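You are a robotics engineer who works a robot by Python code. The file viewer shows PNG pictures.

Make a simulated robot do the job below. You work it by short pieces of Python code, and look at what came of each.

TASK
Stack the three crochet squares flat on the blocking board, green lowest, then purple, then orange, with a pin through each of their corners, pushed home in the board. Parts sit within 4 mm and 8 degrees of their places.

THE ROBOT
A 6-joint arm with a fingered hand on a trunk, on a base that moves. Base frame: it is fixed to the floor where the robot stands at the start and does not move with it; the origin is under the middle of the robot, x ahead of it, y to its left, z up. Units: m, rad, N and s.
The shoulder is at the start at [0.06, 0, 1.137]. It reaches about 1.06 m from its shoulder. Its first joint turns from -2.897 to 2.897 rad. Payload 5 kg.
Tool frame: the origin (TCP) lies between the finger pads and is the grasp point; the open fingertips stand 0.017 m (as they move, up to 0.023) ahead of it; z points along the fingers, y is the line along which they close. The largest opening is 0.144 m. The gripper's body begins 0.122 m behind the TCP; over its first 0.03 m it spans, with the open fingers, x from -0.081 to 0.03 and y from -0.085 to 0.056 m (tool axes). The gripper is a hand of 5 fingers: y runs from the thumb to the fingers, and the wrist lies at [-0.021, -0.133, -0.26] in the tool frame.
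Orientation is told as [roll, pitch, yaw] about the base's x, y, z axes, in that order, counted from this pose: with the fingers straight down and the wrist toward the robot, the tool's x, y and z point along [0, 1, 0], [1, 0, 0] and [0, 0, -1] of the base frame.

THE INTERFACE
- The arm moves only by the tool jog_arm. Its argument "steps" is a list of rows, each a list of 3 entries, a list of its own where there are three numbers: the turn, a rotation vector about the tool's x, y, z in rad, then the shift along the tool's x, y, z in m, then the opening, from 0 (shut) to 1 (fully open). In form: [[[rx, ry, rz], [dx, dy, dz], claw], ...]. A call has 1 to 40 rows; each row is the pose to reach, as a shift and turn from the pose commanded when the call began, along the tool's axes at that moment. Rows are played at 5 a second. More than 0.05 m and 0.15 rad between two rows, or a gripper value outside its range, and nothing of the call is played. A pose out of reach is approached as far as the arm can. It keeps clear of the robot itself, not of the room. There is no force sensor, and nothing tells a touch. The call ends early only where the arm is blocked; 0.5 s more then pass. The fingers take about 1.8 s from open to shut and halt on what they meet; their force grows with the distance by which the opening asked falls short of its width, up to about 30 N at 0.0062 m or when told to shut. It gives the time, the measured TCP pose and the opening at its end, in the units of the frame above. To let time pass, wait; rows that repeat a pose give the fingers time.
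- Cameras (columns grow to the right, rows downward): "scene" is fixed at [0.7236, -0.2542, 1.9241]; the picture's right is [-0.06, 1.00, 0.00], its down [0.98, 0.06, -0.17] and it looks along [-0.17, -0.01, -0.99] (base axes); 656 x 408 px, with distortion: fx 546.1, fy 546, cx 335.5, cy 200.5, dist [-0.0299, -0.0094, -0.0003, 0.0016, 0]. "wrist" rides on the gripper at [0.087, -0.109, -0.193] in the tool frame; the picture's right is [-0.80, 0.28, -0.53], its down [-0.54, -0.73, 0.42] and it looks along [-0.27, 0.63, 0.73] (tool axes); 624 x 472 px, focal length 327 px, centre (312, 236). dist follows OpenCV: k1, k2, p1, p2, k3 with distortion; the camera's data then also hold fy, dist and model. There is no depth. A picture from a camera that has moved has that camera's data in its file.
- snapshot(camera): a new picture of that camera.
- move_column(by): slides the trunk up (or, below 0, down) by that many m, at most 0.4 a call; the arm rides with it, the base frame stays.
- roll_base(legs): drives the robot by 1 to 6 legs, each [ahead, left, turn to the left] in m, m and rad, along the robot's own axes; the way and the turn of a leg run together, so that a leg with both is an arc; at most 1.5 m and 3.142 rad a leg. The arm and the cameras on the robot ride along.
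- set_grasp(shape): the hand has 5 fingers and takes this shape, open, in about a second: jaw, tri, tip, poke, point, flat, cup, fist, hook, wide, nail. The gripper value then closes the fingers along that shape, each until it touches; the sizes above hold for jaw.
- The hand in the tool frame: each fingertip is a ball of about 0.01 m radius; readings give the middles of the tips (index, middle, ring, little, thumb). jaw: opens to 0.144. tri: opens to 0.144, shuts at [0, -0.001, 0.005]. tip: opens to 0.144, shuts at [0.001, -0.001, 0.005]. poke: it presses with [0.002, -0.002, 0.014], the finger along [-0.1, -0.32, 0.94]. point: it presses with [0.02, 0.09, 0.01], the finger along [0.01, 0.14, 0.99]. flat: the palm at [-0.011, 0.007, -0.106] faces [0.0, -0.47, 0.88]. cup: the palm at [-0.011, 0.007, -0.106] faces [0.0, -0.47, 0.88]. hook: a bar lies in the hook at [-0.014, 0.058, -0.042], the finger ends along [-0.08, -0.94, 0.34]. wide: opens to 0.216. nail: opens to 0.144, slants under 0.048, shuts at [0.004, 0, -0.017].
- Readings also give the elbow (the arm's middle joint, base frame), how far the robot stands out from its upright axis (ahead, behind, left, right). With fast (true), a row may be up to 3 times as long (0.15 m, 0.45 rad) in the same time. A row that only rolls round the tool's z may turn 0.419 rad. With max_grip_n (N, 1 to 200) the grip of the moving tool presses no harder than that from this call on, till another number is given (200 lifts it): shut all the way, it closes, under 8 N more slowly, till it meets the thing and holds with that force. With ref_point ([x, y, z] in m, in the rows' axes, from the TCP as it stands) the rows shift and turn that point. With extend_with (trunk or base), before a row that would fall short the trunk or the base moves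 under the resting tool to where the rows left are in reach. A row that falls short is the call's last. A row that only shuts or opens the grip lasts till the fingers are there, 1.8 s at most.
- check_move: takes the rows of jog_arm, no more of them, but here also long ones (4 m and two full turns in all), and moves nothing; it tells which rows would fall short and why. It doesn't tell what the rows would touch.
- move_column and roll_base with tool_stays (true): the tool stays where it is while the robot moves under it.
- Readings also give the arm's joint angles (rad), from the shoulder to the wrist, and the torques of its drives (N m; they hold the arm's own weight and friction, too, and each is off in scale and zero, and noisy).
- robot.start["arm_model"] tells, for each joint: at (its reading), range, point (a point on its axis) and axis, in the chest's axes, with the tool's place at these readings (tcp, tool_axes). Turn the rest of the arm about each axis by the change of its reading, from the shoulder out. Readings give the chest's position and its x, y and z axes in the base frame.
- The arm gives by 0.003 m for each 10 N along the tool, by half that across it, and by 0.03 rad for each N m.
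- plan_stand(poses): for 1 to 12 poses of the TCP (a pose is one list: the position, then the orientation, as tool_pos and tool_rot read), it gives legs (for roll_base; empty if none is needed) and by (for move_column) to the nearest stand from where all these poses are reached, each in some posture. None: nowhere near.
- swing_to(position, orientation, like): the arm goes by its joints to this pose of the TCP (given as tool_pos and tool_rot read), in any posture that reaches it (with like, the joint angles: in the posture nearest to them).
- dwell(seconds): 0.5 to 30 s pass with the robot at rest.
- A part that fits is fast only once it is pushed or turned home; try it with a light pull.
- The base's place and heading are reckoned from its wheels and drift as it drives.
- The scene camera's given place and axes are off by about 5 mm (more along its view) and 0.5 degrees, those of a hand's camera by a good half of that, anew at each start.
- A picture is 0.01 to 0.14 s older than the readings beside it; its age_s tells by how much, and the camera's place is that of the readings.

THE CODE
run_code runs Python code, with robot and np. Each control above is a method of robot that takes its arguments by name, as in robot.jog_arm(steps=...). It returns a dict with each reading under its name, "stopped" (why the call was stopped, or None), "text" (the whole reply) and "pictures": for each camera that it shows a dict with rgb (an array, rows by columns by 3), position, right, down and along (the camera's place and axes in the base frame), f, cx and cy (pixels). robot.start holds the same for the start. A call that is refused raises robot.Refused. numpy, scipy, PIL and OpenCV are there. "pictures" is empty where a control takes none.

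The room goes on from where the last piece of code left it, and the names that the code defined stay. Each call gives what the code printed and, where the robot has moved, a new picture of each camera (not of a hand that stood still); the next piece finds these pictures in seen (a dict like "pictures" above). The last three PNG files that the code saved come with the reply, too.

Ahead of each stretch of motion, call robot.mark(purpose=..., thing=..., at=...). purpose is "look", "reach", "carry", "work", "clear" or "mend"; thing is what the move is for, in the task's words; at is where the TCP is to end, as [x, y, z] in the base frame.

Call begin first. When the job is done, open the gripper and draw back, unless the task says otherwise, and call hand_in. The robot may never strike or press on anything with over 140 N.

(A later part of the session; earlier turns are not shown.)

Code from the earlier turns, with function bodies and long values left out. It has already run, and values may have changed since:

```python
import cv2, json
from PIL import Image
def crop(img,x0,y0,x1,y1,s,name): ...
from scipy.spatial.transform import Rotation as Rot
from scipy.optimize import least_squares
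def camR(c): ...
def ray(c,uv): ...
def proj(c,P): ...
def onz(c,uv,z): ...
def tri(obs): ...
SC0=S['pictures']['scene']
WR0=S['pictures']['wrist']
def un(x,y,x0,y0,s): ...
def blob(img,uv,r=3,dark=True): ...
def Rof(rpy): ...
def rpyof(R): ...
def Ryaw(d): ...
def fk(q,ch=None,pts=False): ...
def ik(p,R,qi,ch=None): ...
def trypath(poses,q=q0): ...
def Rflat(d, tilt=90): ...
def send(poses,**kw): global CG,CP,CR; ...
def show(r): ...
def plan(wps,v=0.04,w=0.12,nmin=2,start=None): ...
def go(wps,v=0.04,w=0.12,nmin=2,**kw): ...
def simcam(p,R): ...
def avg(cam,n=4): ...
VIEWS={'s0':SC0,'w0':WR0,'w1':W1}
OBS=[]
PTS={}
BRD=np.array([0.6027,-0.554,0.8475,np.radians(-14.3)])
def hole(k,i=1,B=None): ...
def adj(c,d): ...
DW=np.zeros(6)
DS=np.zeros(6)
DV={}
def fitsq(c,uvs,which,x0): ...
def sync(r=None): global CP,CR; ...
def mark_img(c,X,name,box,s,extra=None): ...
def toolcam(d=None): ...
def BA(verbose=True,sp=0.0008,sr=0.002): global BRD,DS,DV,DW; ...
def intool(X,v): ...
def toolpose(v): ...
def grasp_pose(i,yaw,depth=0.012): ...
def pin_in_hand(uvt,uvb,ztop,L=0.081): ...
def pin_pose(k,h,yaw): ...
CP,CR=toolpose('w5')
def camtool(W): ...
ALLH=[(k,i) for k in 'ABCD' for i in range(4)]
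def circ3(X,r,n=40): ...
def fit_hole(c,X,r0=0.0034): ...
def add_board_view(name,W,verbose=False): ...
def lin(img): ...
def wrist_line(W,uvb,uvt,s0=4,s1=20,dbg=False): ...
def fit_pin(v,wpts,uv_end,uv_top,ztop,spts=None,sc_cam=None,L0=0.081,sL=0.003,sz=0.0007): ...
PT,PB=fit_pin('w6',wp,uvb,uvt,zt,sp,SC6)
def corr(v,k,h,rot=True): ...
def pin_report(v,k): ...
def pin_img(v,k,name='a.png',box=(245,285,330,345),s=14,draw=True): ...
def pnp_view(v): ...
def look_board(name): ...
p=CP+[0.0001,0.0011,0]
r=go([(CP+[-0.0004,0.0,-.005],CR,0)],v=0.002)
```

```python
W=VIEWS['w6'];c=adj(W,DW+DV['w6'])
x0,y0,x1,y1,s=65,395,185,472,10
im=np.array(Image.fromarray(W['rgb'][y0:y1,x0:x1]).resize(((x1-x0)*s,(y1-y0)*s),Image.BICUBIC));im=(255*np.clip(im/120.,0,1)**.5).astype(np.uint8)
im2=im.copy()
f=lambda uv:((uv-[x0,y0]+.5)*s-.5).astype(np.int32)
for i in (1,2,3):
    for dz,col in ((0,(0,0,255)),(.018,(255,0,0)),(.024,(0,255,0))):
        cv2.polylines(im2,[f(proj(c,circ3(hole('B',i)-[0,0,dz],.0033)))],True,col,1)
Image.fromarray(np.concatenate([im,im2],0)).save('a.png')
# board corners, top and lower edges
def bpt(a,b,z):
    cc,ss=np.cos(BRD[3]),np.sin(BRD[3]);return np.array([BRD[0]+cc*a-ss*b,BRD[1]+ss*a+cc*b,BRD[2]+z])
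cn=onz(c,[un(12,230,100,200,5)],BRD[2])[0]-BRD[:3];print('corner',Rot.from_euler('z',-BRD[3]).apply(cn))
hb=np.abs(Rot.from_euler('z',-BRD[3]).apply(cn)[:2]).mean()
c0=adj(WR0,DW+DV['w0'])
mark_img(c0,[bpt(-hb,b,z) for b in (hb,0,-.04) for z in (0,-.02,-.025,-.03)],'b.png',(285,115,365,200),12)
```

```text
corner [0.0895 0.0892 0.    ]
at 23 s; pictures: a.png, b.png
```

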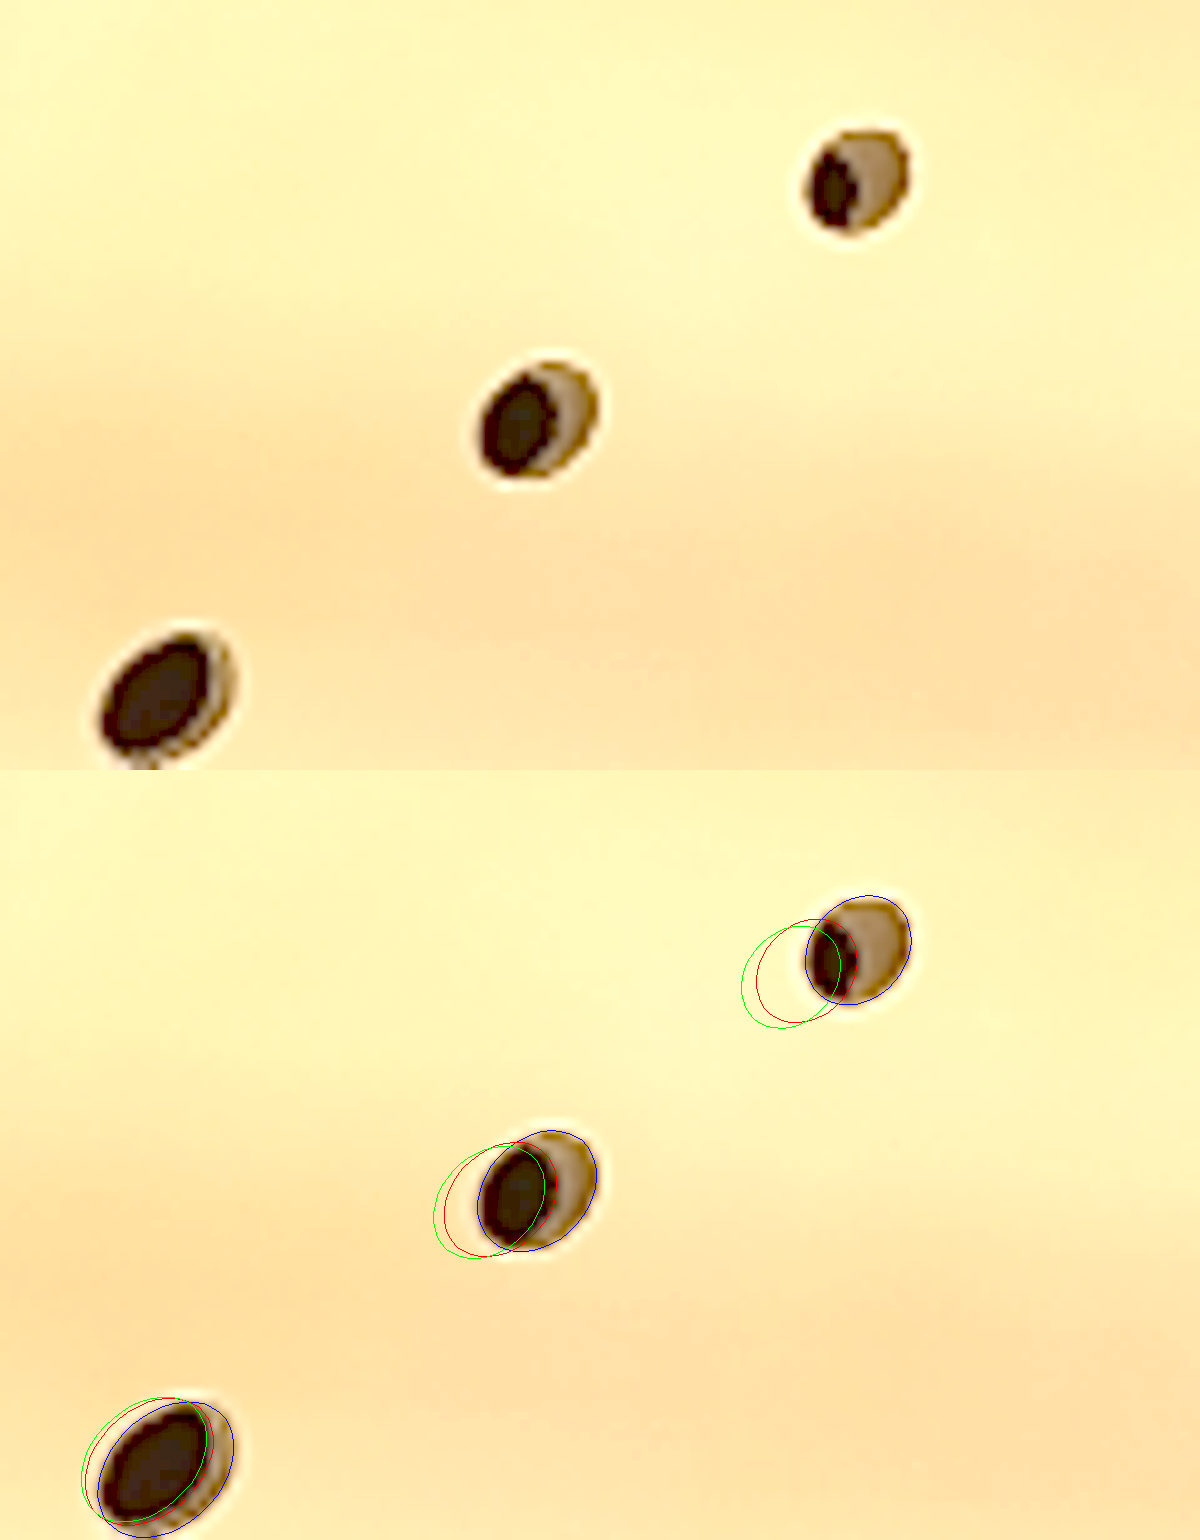

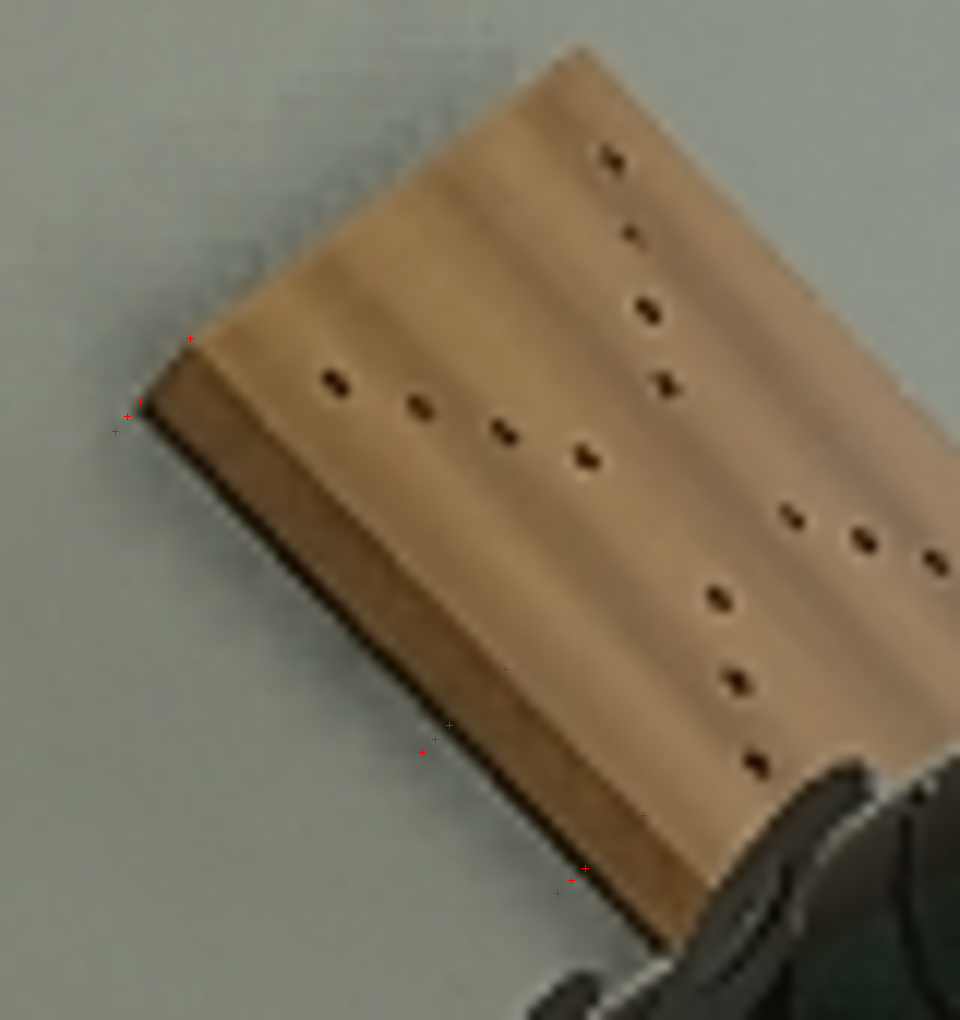

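```python
r=go([(CP+[0,0,.0095],CR,0)],v=0.004)
W12=look_board('w12');pin_report('w12','D');pin_img('w12','D')
```

```text
t 24.4 pos [0.6313, -0.6155, 0.9022] rpy [  0.4   -4.64 -29.91] w 0.0077 | pos-cmd mm [ 0.9  1.4 -0.6] rot-cmd deg [-0.17 -0.2   0.12]
 tips [[0.003, 0.0096, 0.0037], [-0.0119, -0.0034, -0.0839], [-0.0363, -0.0061, -0.0931], [-0.0528, -0.0078, -0.1006], [0.0006, -0.0119, 0.0031]]
 q [0.918, 0.983, 0.0, 1.051, 0.438, 0.572, -0.972] tau [-1.6, -38.34, -1.5, -14.53, 0.91, -1.41, -0.14] chest [0.0013, -0.003, 1.1369]
w12 10 holes
 pnp [ 0.7 -0.   0.4  0.7 -0.9 -0.7] rms 0.07
tip - hole mm [  0.7    0.47 -16.9 ] lean deg [-0.12  0.13]
at 24 s; pictures: scene, wrist, a.png
```

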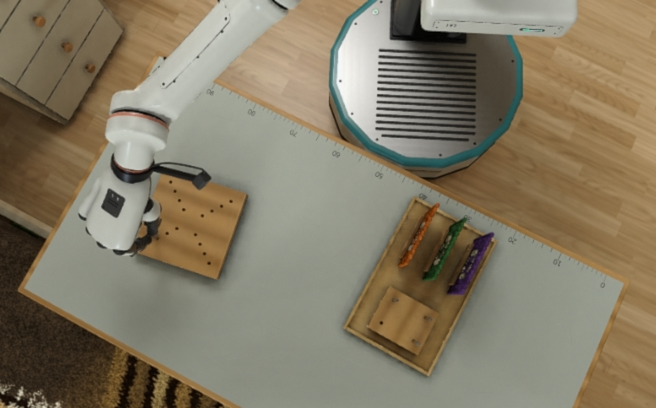

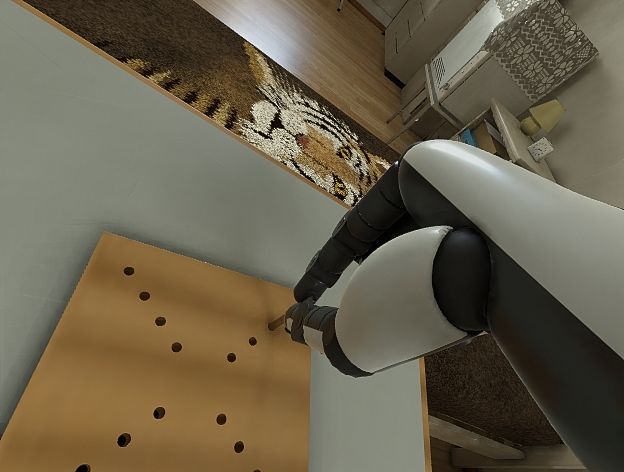

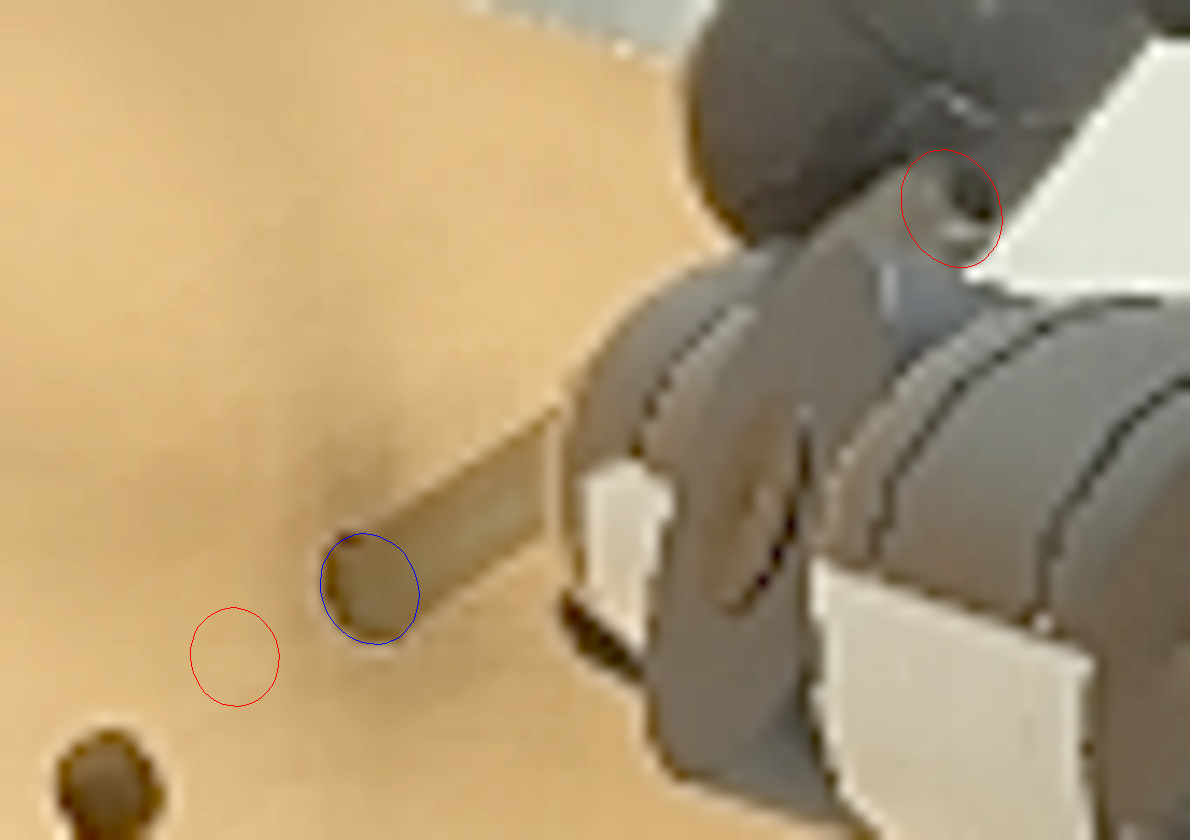

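```python
r=go([(CP+[0,0,.003],CR,0)],v=0.002)
W13=look_board('w13');pin_report('w13','D');pin_img('w13','D')
```

```text
t 25.3 pos [0.6315, -0.6173, 0.907] rpy [  0.4   -4.64 -29.91] w 0.0078 | pos-cmd mm [ 1.1 -0.4  1.2] rot-cmd deg [-0.17 -0.2   0.12]
 tips [[0.003, 0.0096, 0.0037], [-0.0119, -0.0034, -0.0839], [-0.0363, -0.0061, -0.0931], [-0.0528, -0.0078, -0.1006], [0.0006, -0.0119, 0.0031]]
 q [0.92, 0.981, 0.0, 1.045, 0.431, 0.579, -0.969] tau [-1.62, -36.67, -1.51, -15.25, 0.63, -1.28, -0.09] chest [0.0013, -0.003, 1.1369]
w13 10 holes
 pnp [ 0.4  0.2 -1.1  0.3 -0.3 -0.1] rms 0.06
tip - hole mm [  0.85  -0.53 -13.47] lean deg [-0.1 -0. ]
at 25 s; pictures: scene, wrist, a.png
```

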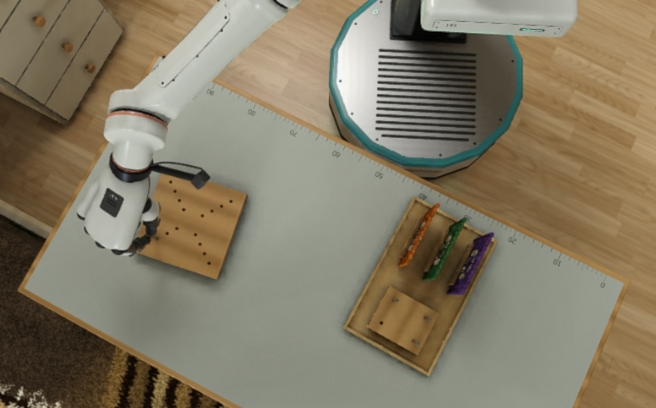

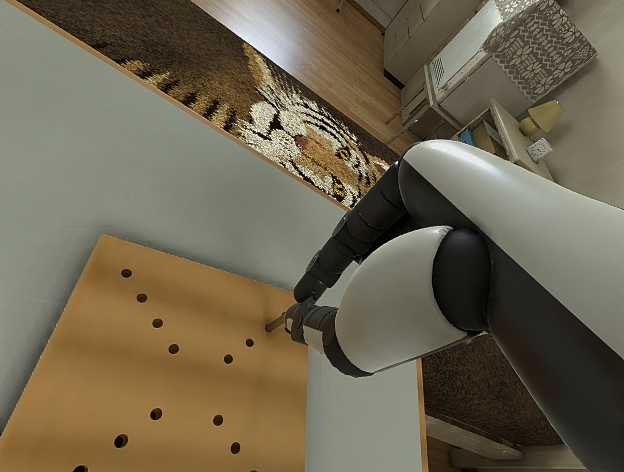

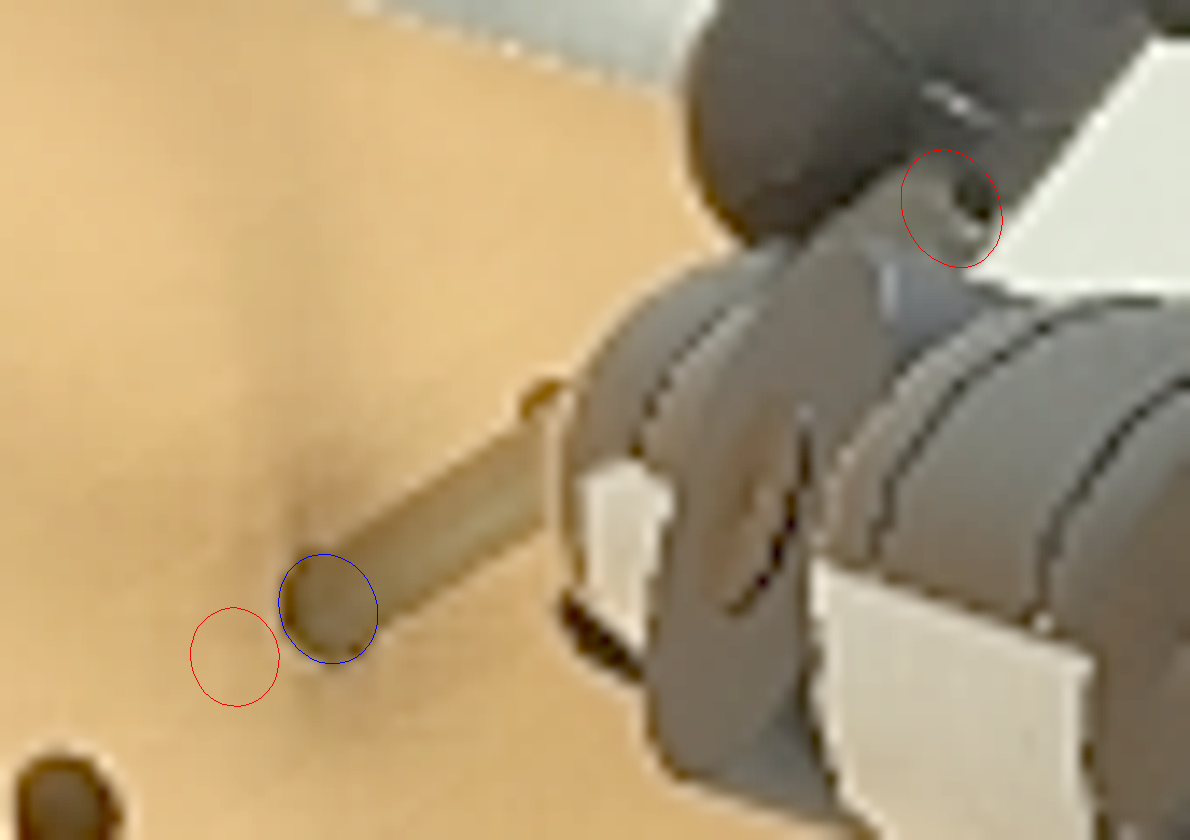

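```python
r=go([(CP+[-0.0005,0.0003,-.0035-.016],CR,0)],v=0.004,max_grip_n=30)
W14=look_board('w14');pin_report('w14','D');pin_img('w14','D')
```

```text
t 27.2 pos [0.631, -0.6149, 0.8862] rpy [  0.4   -4.64 -29.91] w 0.0006 | pos-cmd mm [ 1.1  1.7 -0.1] rot-cmd deg [-0.17 -0.2   0.12]
 tips [[0.0041, 0.0042, 0.0043], [-0.0119, -0.0055, -0.078], [-0.0352, -0.0094, -0.0879], [-0.0518, -0.0086, -0.0961], [-0.0013, -0.0075, 0.0038]]
 q [0.918, 1.004, 0.0, 1.056, 0.471, 0.548, -0.997] tau [-1.24, -37.51, -1.98, -15.47, 0.42, -1.62, -0.11] chest [0.0013, -0.0029, 1.1369]
w14 7 holes
 pnp [ -1.    0.9  -3.1  10.4 -15.9 -24. ] rms 0.08
tip - hole mm [  0.81   5.69 -33.76] lean deg [ 0.33 -0.07]
at 27 s; pictures: scene, wrist, a.png
```

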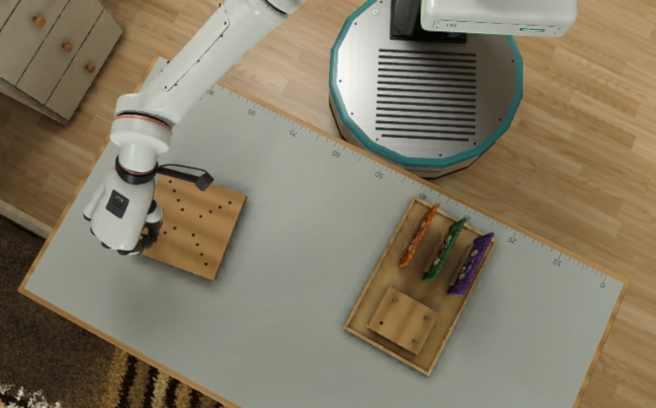

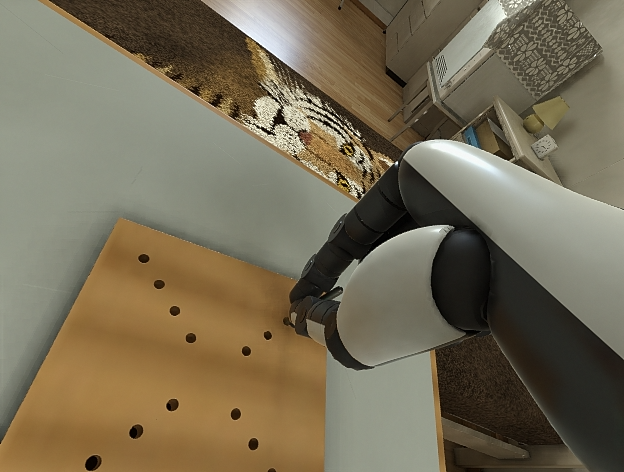

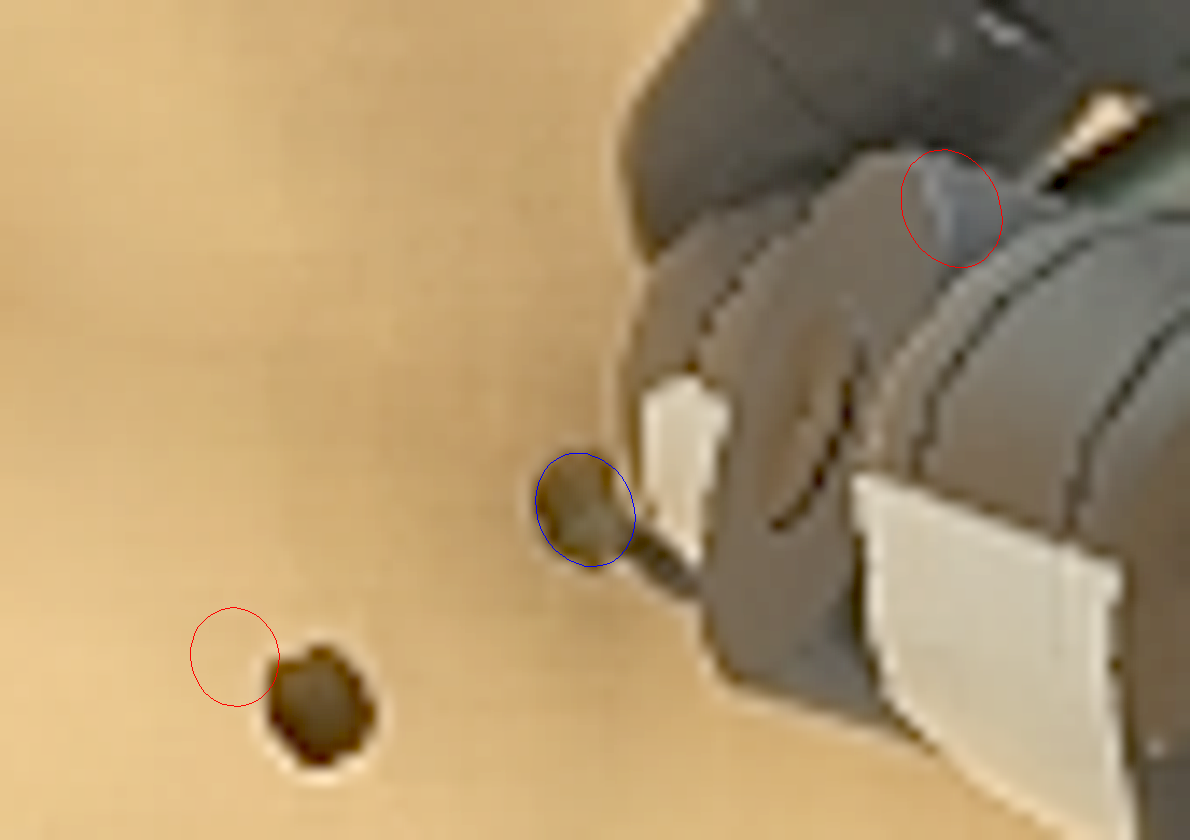

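```python
BRD_OLD=BRD.copy()
def fit_board(W=None,SCp=None,hw=None):
    "new x,y,yaw of the board from the scene picture and (if given) the holes in the wrist view"
    global BRD
    s=adj(SC0,DS);Ls=[]
    if SCp is not None:
        g=SCp['rgb'][:,:,0].astype(float)
        for h in ALLH:
            uv=proj(s,hole(*h))[0];b=blob(SCp['rgb'],uv);iu,iv=np.round(b).astype(int)
            ring=np.r_[g[iv-3,iu-3:iu+4],g[iv+3,iu-3:iu+4],g[iv-3:iv+4,iu-3],g[iv-3:iv+4,iu+3]]
            if np.linalg.norm(b-uv)<2.5 and ring.std()<9 and g[iv,iu]<0.7*ring.mean(): Ls.append((h,b))
    Lw=[o for o in OBS if o[0]==W and isinstance(o[1],tuple)] if W else []
    def f(x):
        B=np.array([x[0],x[1],BRD[2],x[2]]);res=[x[3:]/([.0008]*3+[.002]*3)]
        if Ls: res.append(((proj(s,[hole(*h,B) for h,_ in Ls])-[b for _,b in Ls])/.15).ravel())
        if Lw: res.append(((proj(adj(VIEWS[W],DW+x[3:]),[hole(*o[1],B) for o in Lw])-[o[2] for o in Lw])/.1).ravel())
        return np.concatenate(res)
    r=least_squares(f,np.r_[BRD[[0,1,3]],np.zeros(6)],x_scale=1e-3,loss='soft_l1',f_scale=2.)
    old=BRD.copy();BRD=np.array([r.x[0],r.x[1],BRD[2],r.x[2]])
    if W: DV[W]=r.x[3:]
    print('board',BRD[:2],'%.2f deg'%np.degrees(BRD[3]),'moved mm',((BRD-old)[:2]*1e3).round(2),'%.2f deg'%np.degrees(BRD[3]-old[3]),len(Ls),len(Lw),'cost %.1f'%r.cost,(r.x[3:]*1e3).round(1))
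SC14=avg('scene',5)
fit_board('w14');add_board_view('w14',W14);fit_board('w14',SC14)
print('hole D in tool',intool(hole('D'),'w14'),'top',intool(hole('D')+[0,0,.0637],'w14'))
PTo,PBo=PT,PB
PT,PB=intool(hole('D')+[0,0,.0637],'w14'),intool(hole('D'),'w14')
pin_img('w14','D',box=(270,265,360,345),s=12)
```

```text
board [ 0.5968 -0.5583] -16.63 deg moved mm [ 1.24 -3.67] -1.79 deg 0 7 cost 1.6 [ 0.3 -0.3 -0.4 -0.1  0.6 -0.5]
w14 10 holes
board [ 0.5959 -0.5582] -16.65 deg moved mm [-0.91  0.11] -0.02 deg 14 10 cost 5.4 [ 0.6  0.4 -0.9 -0.5  0.3  0.2]
hole D in tool [-0.0053 -0.0001  0.0422] top [-0.0047  0.0048 -0.0213]
at 27 s; pictures: a.png
```

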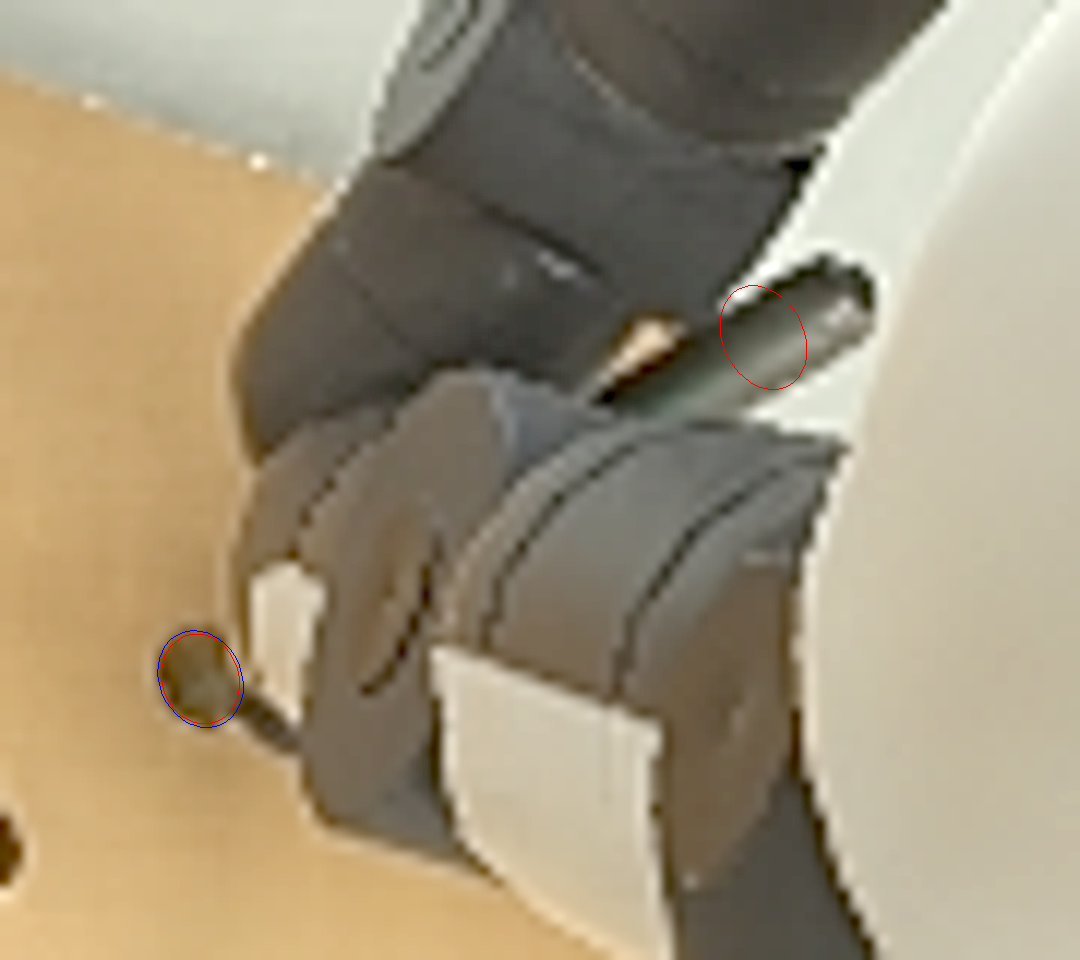

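```python
robot.mark(purpose="clear",thing="first pin",at=(CP+[0,0,.06]).tolist())
p=CP.copy()
L=[(p,CR,0.2)]+plan([(p+[0,0,.06],CR,0.2)],v=0.02,start=(p,CR,0.2))
r=send(L,max_grip_n=12);show(r)
W15=avg('wrist',5);add_board_view('w15',W15);SC15=avg('scene',6);fit_board('w15',SC15)
PT,PB=intool(hole('D')+[0,0,.0637],'w15'),intool(hole('D'),'w15')
pin_img('w15','D',box=(240,280,330,360),s=12)
mark_img(adj(SC15,DS),[hole('D'),hole('D')+[0,0,.0637]],'b.png',(115,205,185,265),14)
```

```text
t 29.3 pos [0.6306, -0.6146, 0.9465] rpy [  0.4   -4.64 -29.91] w 0.0291 | pos-cmd mm [0.7 2.  0.2] rot-cmd deg [-0.17 -0.2   0.12]
 tips [[0.0004, 0.0245, 0.0054], [-0.0124, -0.0055, -0.0673], [-0.0349, -0.0096, -0.0784], [-0.0509, -0.0119, -0.0882], [-0.0001, -0.0257, 0.0047]]
 q [0.92, 0.925, 0.0, 1.042, 0.361, 0.639, -0.922] tau [-1.87, -37.66, -1.87, -14.94, 0.71, -1.47, -0.01] chest [0.0013, -0.0029, 1.1369]
w15 10 holes
board [ 0.5958 -0.5587] -16.83 deg moved mm [-0.15 -0.52] -0.18 deg 15 10 cost 5.9 [ 0.4  0.2  0.4  0.4  0.  -0.5]
at 29 s; pictures: scene, wrist, a.png, b.png
```

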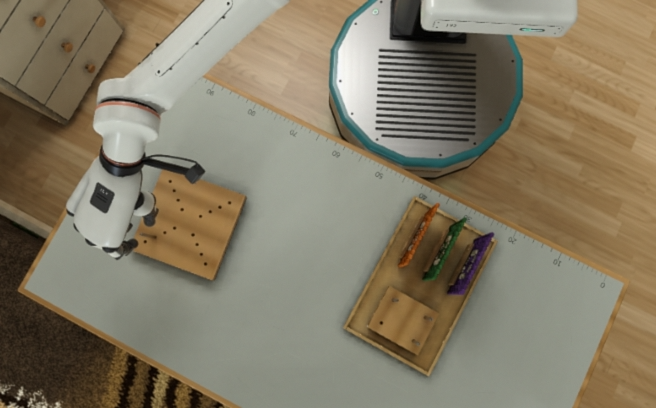

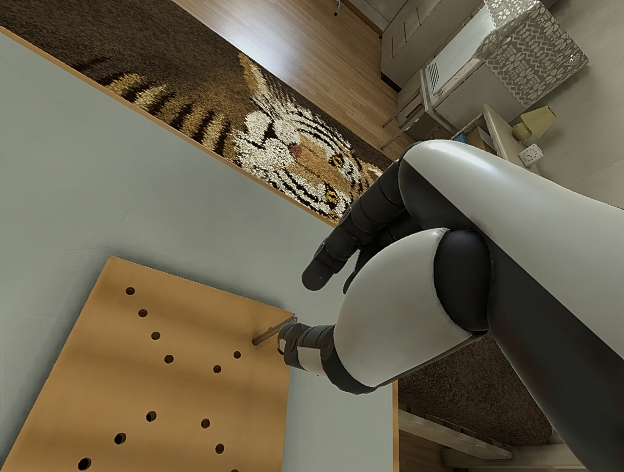

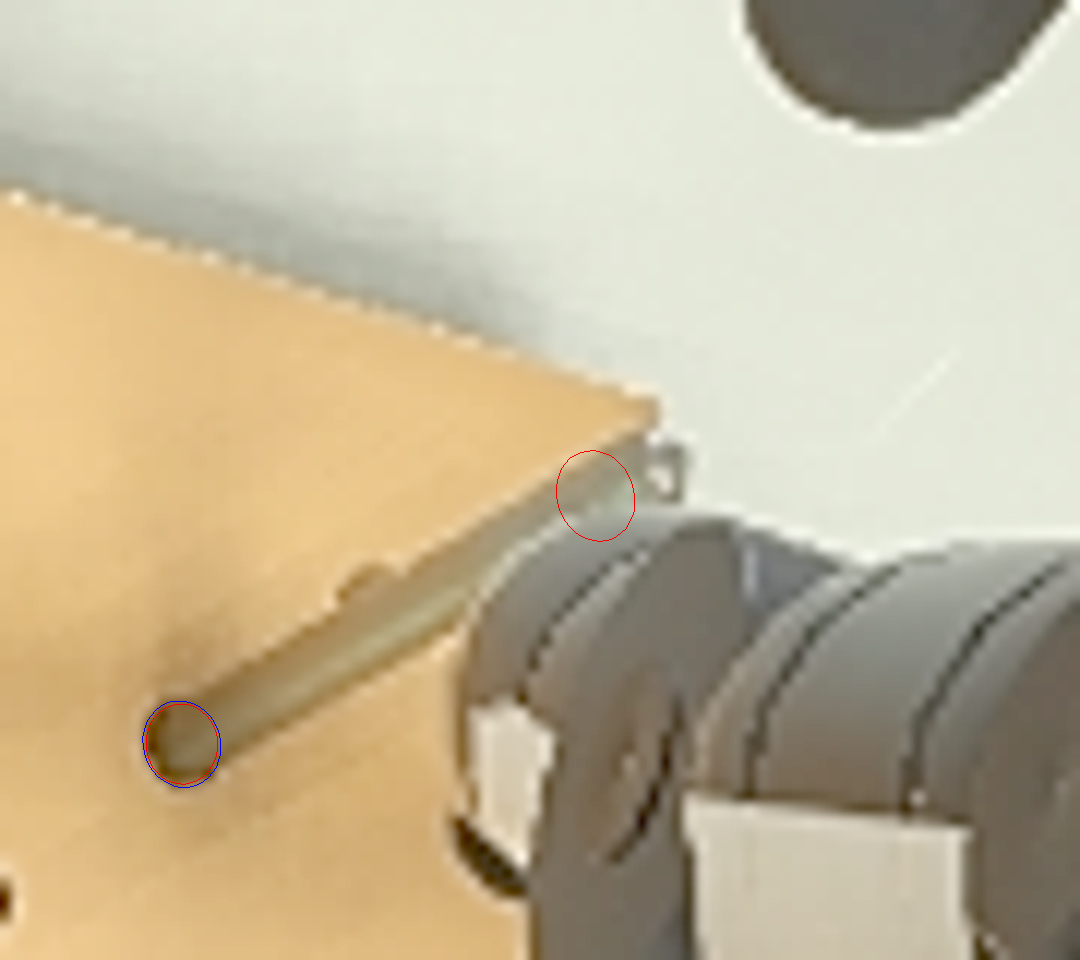

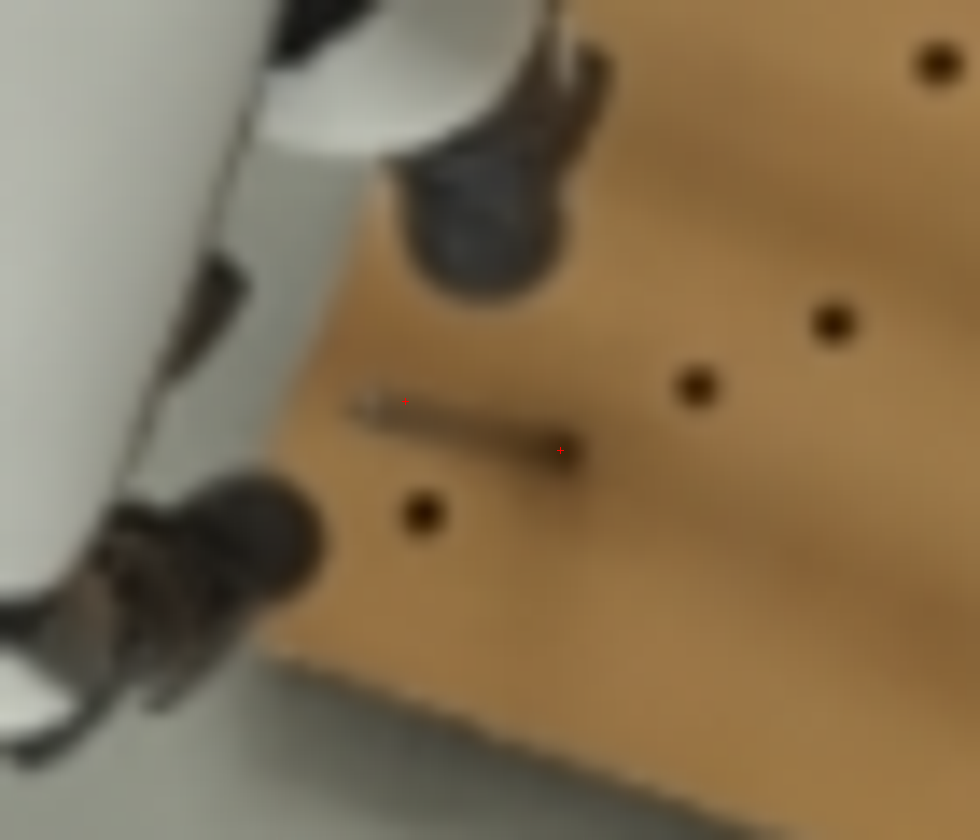

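```python
c14=adj(W14,DW+DV['w14']);c15=adj(W15,DW+DV['w15']);s=adj(SC15,DS)
u14=un(831,307,270,265,12);u15=un(648,470,240,280,12);us=un(367,405,115,205,14)
for nm,ob in [('w15+scene',[(c15,u15),(s,us)]),('w14+w15',[(c14,u14),(c15,u15)]),('all',[(c14,u14),(c15,u15),(s,us)])]:
    X,e=tri(ob);print(nm,((X-hole('D'))*1e3).round(1),e)
for z in (.0637,.067,.070):
    print(z,[((onz(c,u,BRD[2]+z)[0]-hole('D'))*1e3).round(1) for c,u in [(c14,u14),(c15,u15),(s,us)]])
```

```text
w15+scene [ 1.2 -4.4 64.4] [array([0.5, 0.3]), array([0.2, 0.2])]
w14+w15 [ 1.1 -2.7 66.2] [array([0.2, 0.3]), array([-0.1, -0.2])]
all [ 1.4 -4.1 64.9] [array([0.5, 0.6]), array([ 0.4, -0.1]), array([0.3, 0.3])]
0.0637 [array([ 2.3, -4.9, 63.7]), array([ 1.6, -4.5, 63.7]), array([ 0.8, -5.1, 63.7])]
0.067 [array([ 0.9, -1.9, 67. ]), array([ 0.7, -2.3, 67. ]), array([ 1.1, -3.9, 67. ])]
0.07 [array([-0.3,  0.9, 70. ]), array([-0.2, -0.2, 70. ]), array([ 1.4, -2.8, 70. ])]
at 29 s; pictures: none, as the robot has not moved
```

```python
GP=np.array([0.0006,0.0008,0.005])
tp,tR=toolpose('w15')
tgt=hole('D')+[0.001,-0.0031,0.053]
p=CP+(tgt-(tp+tR@GP))
robot.mark(purpose="mend",thing="first pin",at=p.tolist())
r=go([(p+[0,0,.015],CR,0.17),(p,CR,0.13)],v=0.015)
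W16=look_board('w16');tp,tR=toolpose('w16');print('pinch - target mm',(tp+tR@GP-tgt)*1e3, 'in tool',tR.T@(tp+tR@GP-tgt)*1e3)
PT,PB=intool(hole('D')+[0.0012,-0.0038,.0645],'w16'),intool(hole('D'),'w16')
pin_img('w16','D')
```

```text
t 30.8 pos [0.6309, -0.6249, 0.9031] rpy [  0.4   -4.64 -29.91] w 0.0207 | pos-cmd mm [1.8 1.4 1.4] rot-cmd deg [-0.17 -0.2   0.12]
 tips [[0.0016, 0.018, 0.0041], [-0.0119, -0.0058, -0.0681], [-0.0352, -0.01, -0.079], [-0.051, -0.0108, -0.0885], [0.0017, -0.019, 0.0039]]
 q [0.929, 1.005, 0.0, 1.007, 0.421, 0.597, -0.97] tau [-1.76, -38.44, -1.62, -14.67, 0.77, -1.44, -0.08] chest [0.0013, -0.003, 1.1369]
w16 10 holes
 pnp [ 0.1  0.7 -0.8 -0.   0.1  0.2] rms 0.08
pinch - target mm [ 0.2973 -0.1476  1.3148] in tool [ 0.0318  0.4318 -1.2851]
at 31 s; pictures: scene, wrist, a.png
```

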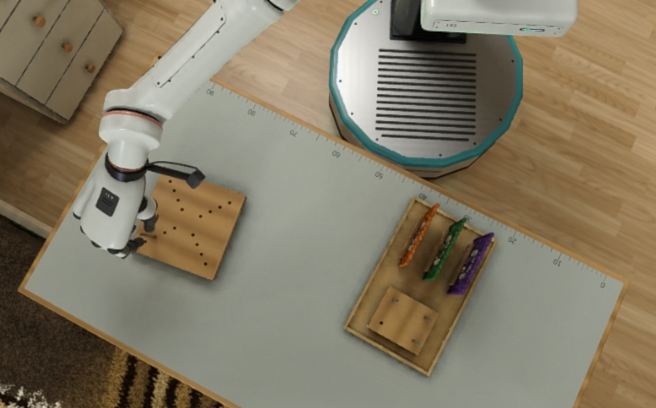

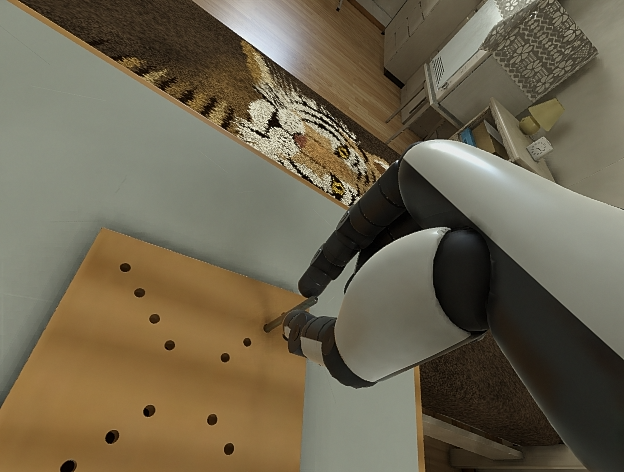

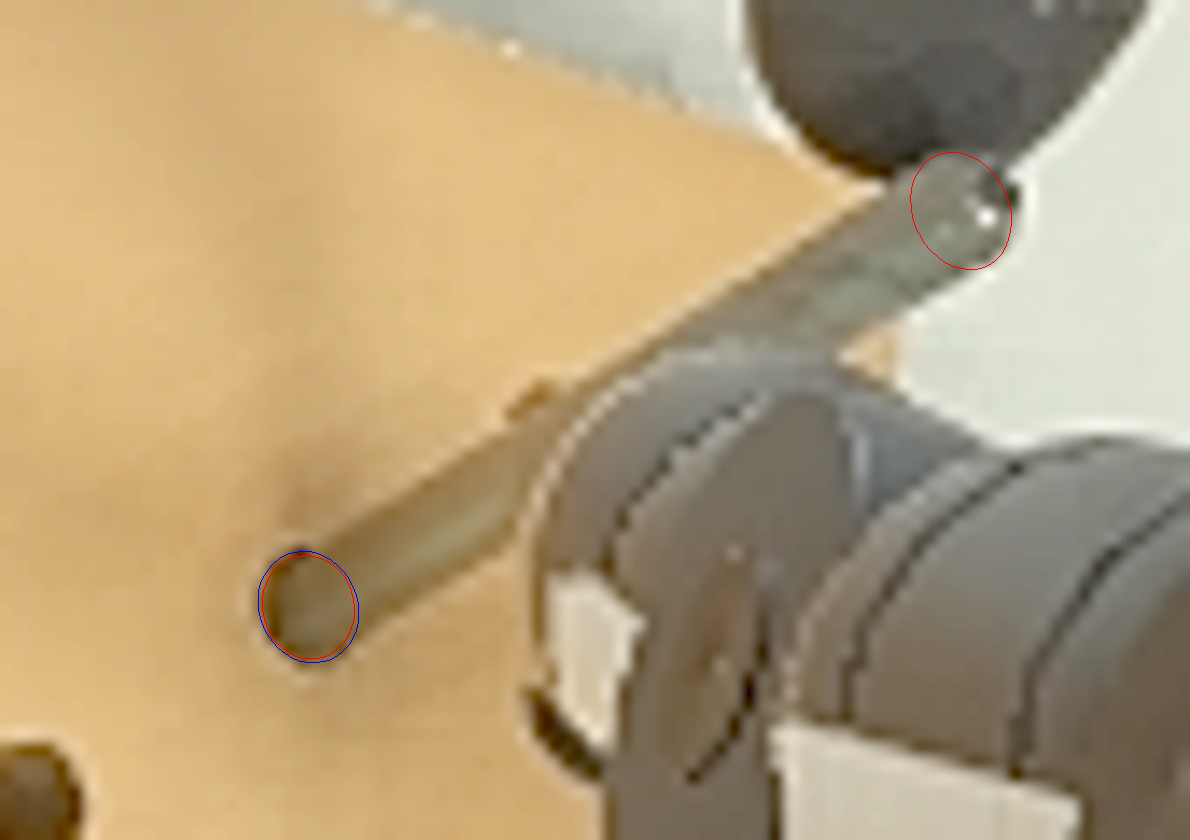

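```python
p=CP.copy();d=np.array([-0.0013,0.0032,0])
r=send([(p,CR,0),(p,CR,0),(p+d*.5,CR,0),(p+d,CR,0),(p+d+[0,0,-.002],CR,0),(p+d+[0,0,-.004],CR,0)],max_grip_n=12);show(r)
W17=look_board('w17');SC17=avg('scene',5);fit_board('w17',SC17)
PT,PB=intool(hole('D')+[0,0,.0637],'w17'),intool(hole('D'),'w17');print(PT)
pin_img('w17','D')
```

```text
t 33.3 pos [0.6274, -0.6216, 0.9026] rpy [  0.17  -4.81 -29.91] w 0.0021 | pos-cmd mm [-0.4  1.5  4.9] rot-cmd deg [-0.46 -0.23  0.1 ]
 tips [[0.0022, 0.0112, 0.0063], [-0.0123, -0.0041, -0.0816], [-0.0359, -0.0077, -0.0918], [-0.0515, -0.0082, -0.0997], [-0.0003, -0.0096, 0.004]]
 q [0.929, 0.991, 0.0, 1.038, 0.445, 0.578, -0.99] tau [-1.44, -33.36, -2.24, -12.36, 0.41, -1.11, -0.17] chest [0.001, -0.0027, 1.137]
w17 10 holes
 pnp [ 0.  -0.2  0.8  1.5  0.8  1.3] rms 0.06
board [ 0.5958 -0.5587] -16.81 deg moved mm [-0.   -0.02] 0.02 deg 14 10 cost 7.2 [ 0.  -0.2  0.8  1.6  0.7  1.1]
[ 0.0011  0.0027 -0.0051]
at 33 s; pictures: scene, wrist, a.png
```

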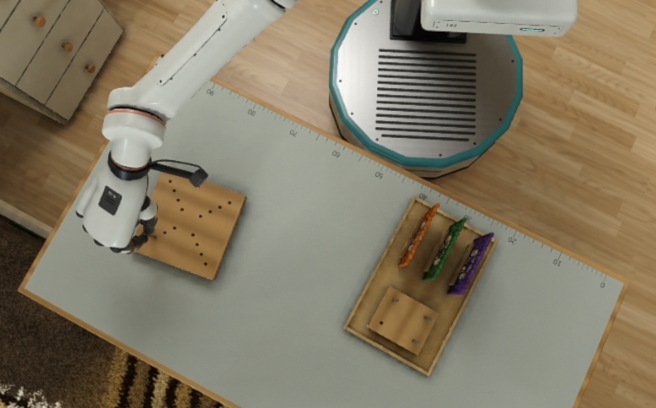

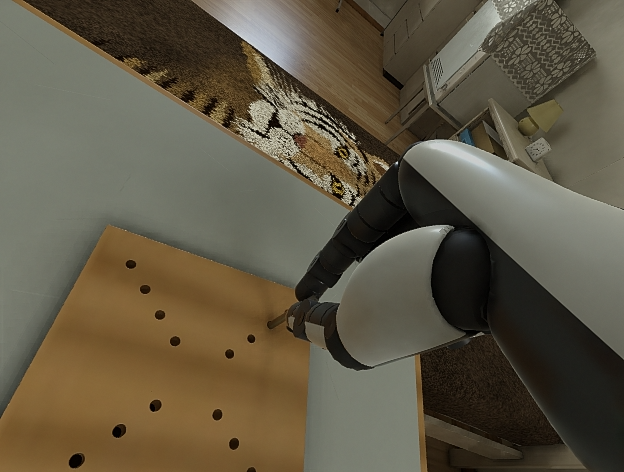

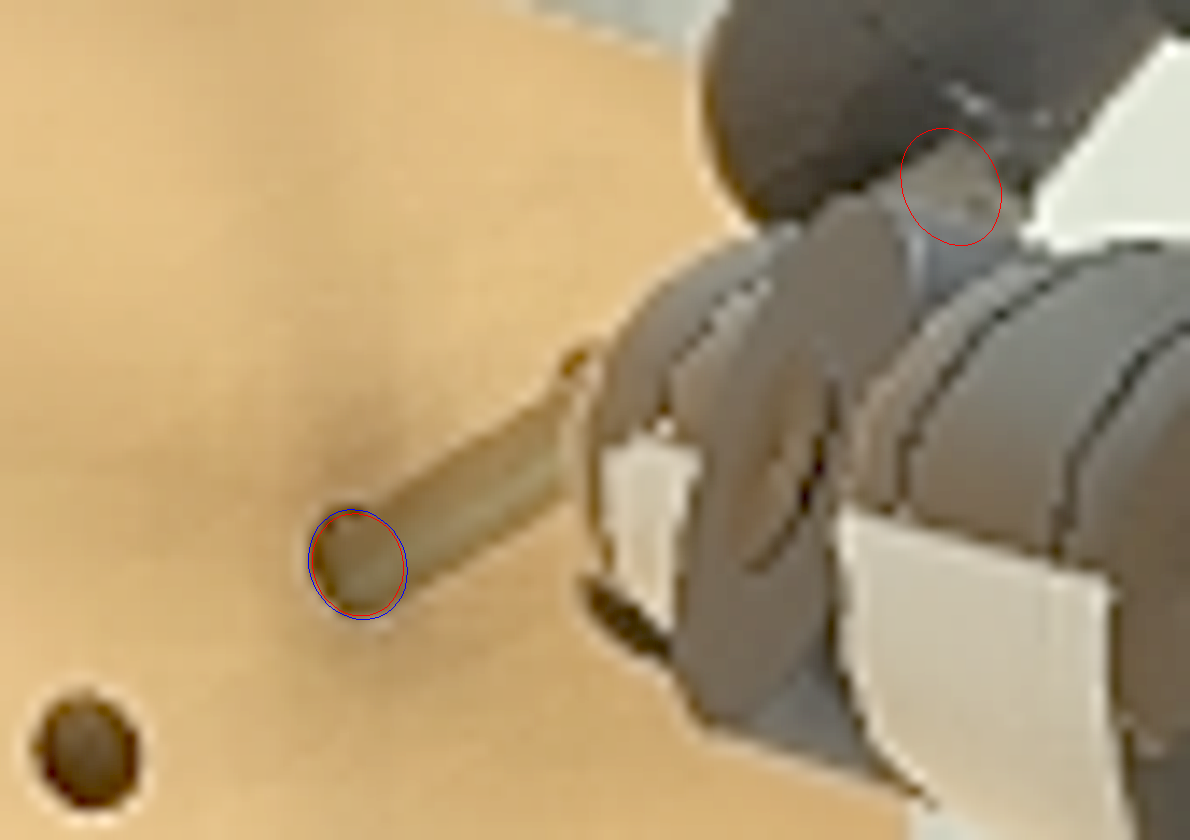

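```python
robot.mark(purpose="clear",thing="first pin",at=(CP+[0,0,.045]).tolist())
p=CP+[0,0,.003]
L=[(p,CR,0),(p,CR,0.18)]+plan([(p+[0,0.003,.042],CR,0.18)],v=0.02,start=(p,CR,0.18))
r=send(L);show(r)
W18=look_board('w18');SC18=avg('scene',6)
PT,PB=intool(hole('D')+[0,0,.0637],'w18'),intool(hole('D'),'w18')
pin_img('w18','D',box=(240,280,330,360),s=12)
mark_img(adj(SC18,DS),[hole('D'),hole('D')+[0,0,.0637]],'b.png',(115,205,185,265),14)
```

```text
t 35.9 pos [0.6257, -0.6184, 0.9447] rpy [  0.34  -4.7  -29.91] w 0.0265 | pos-cmd mm [-2.1  1.7  2. ] rot-cmd deg [-0.25 -0.22  0.11]
 tips [[-0.0003, 0.0245, 0.006], [-0.012, -0.0048, -0.0673], [-0.0349, -0.0104, -0.079], [-0.0515, -0.0125, -0.088], [-0.0002, -0.0241, 0.0035]]
 q [0.927, 0.93, 0.0, 1.038, 0.368, 0.641, -0.935] tau [-1.7, -36.7, -1.79, -15.72, 0.63, -1.41, -0.02] chest [0.0013, -0.0029, 1.1369]
w18 10 holes
 pnp [-0.3  0.  -1.2  0.9 -1.2  0.4] rms 0.06
at 36 s; pictures: scene, wrist, a.png, b.png
```

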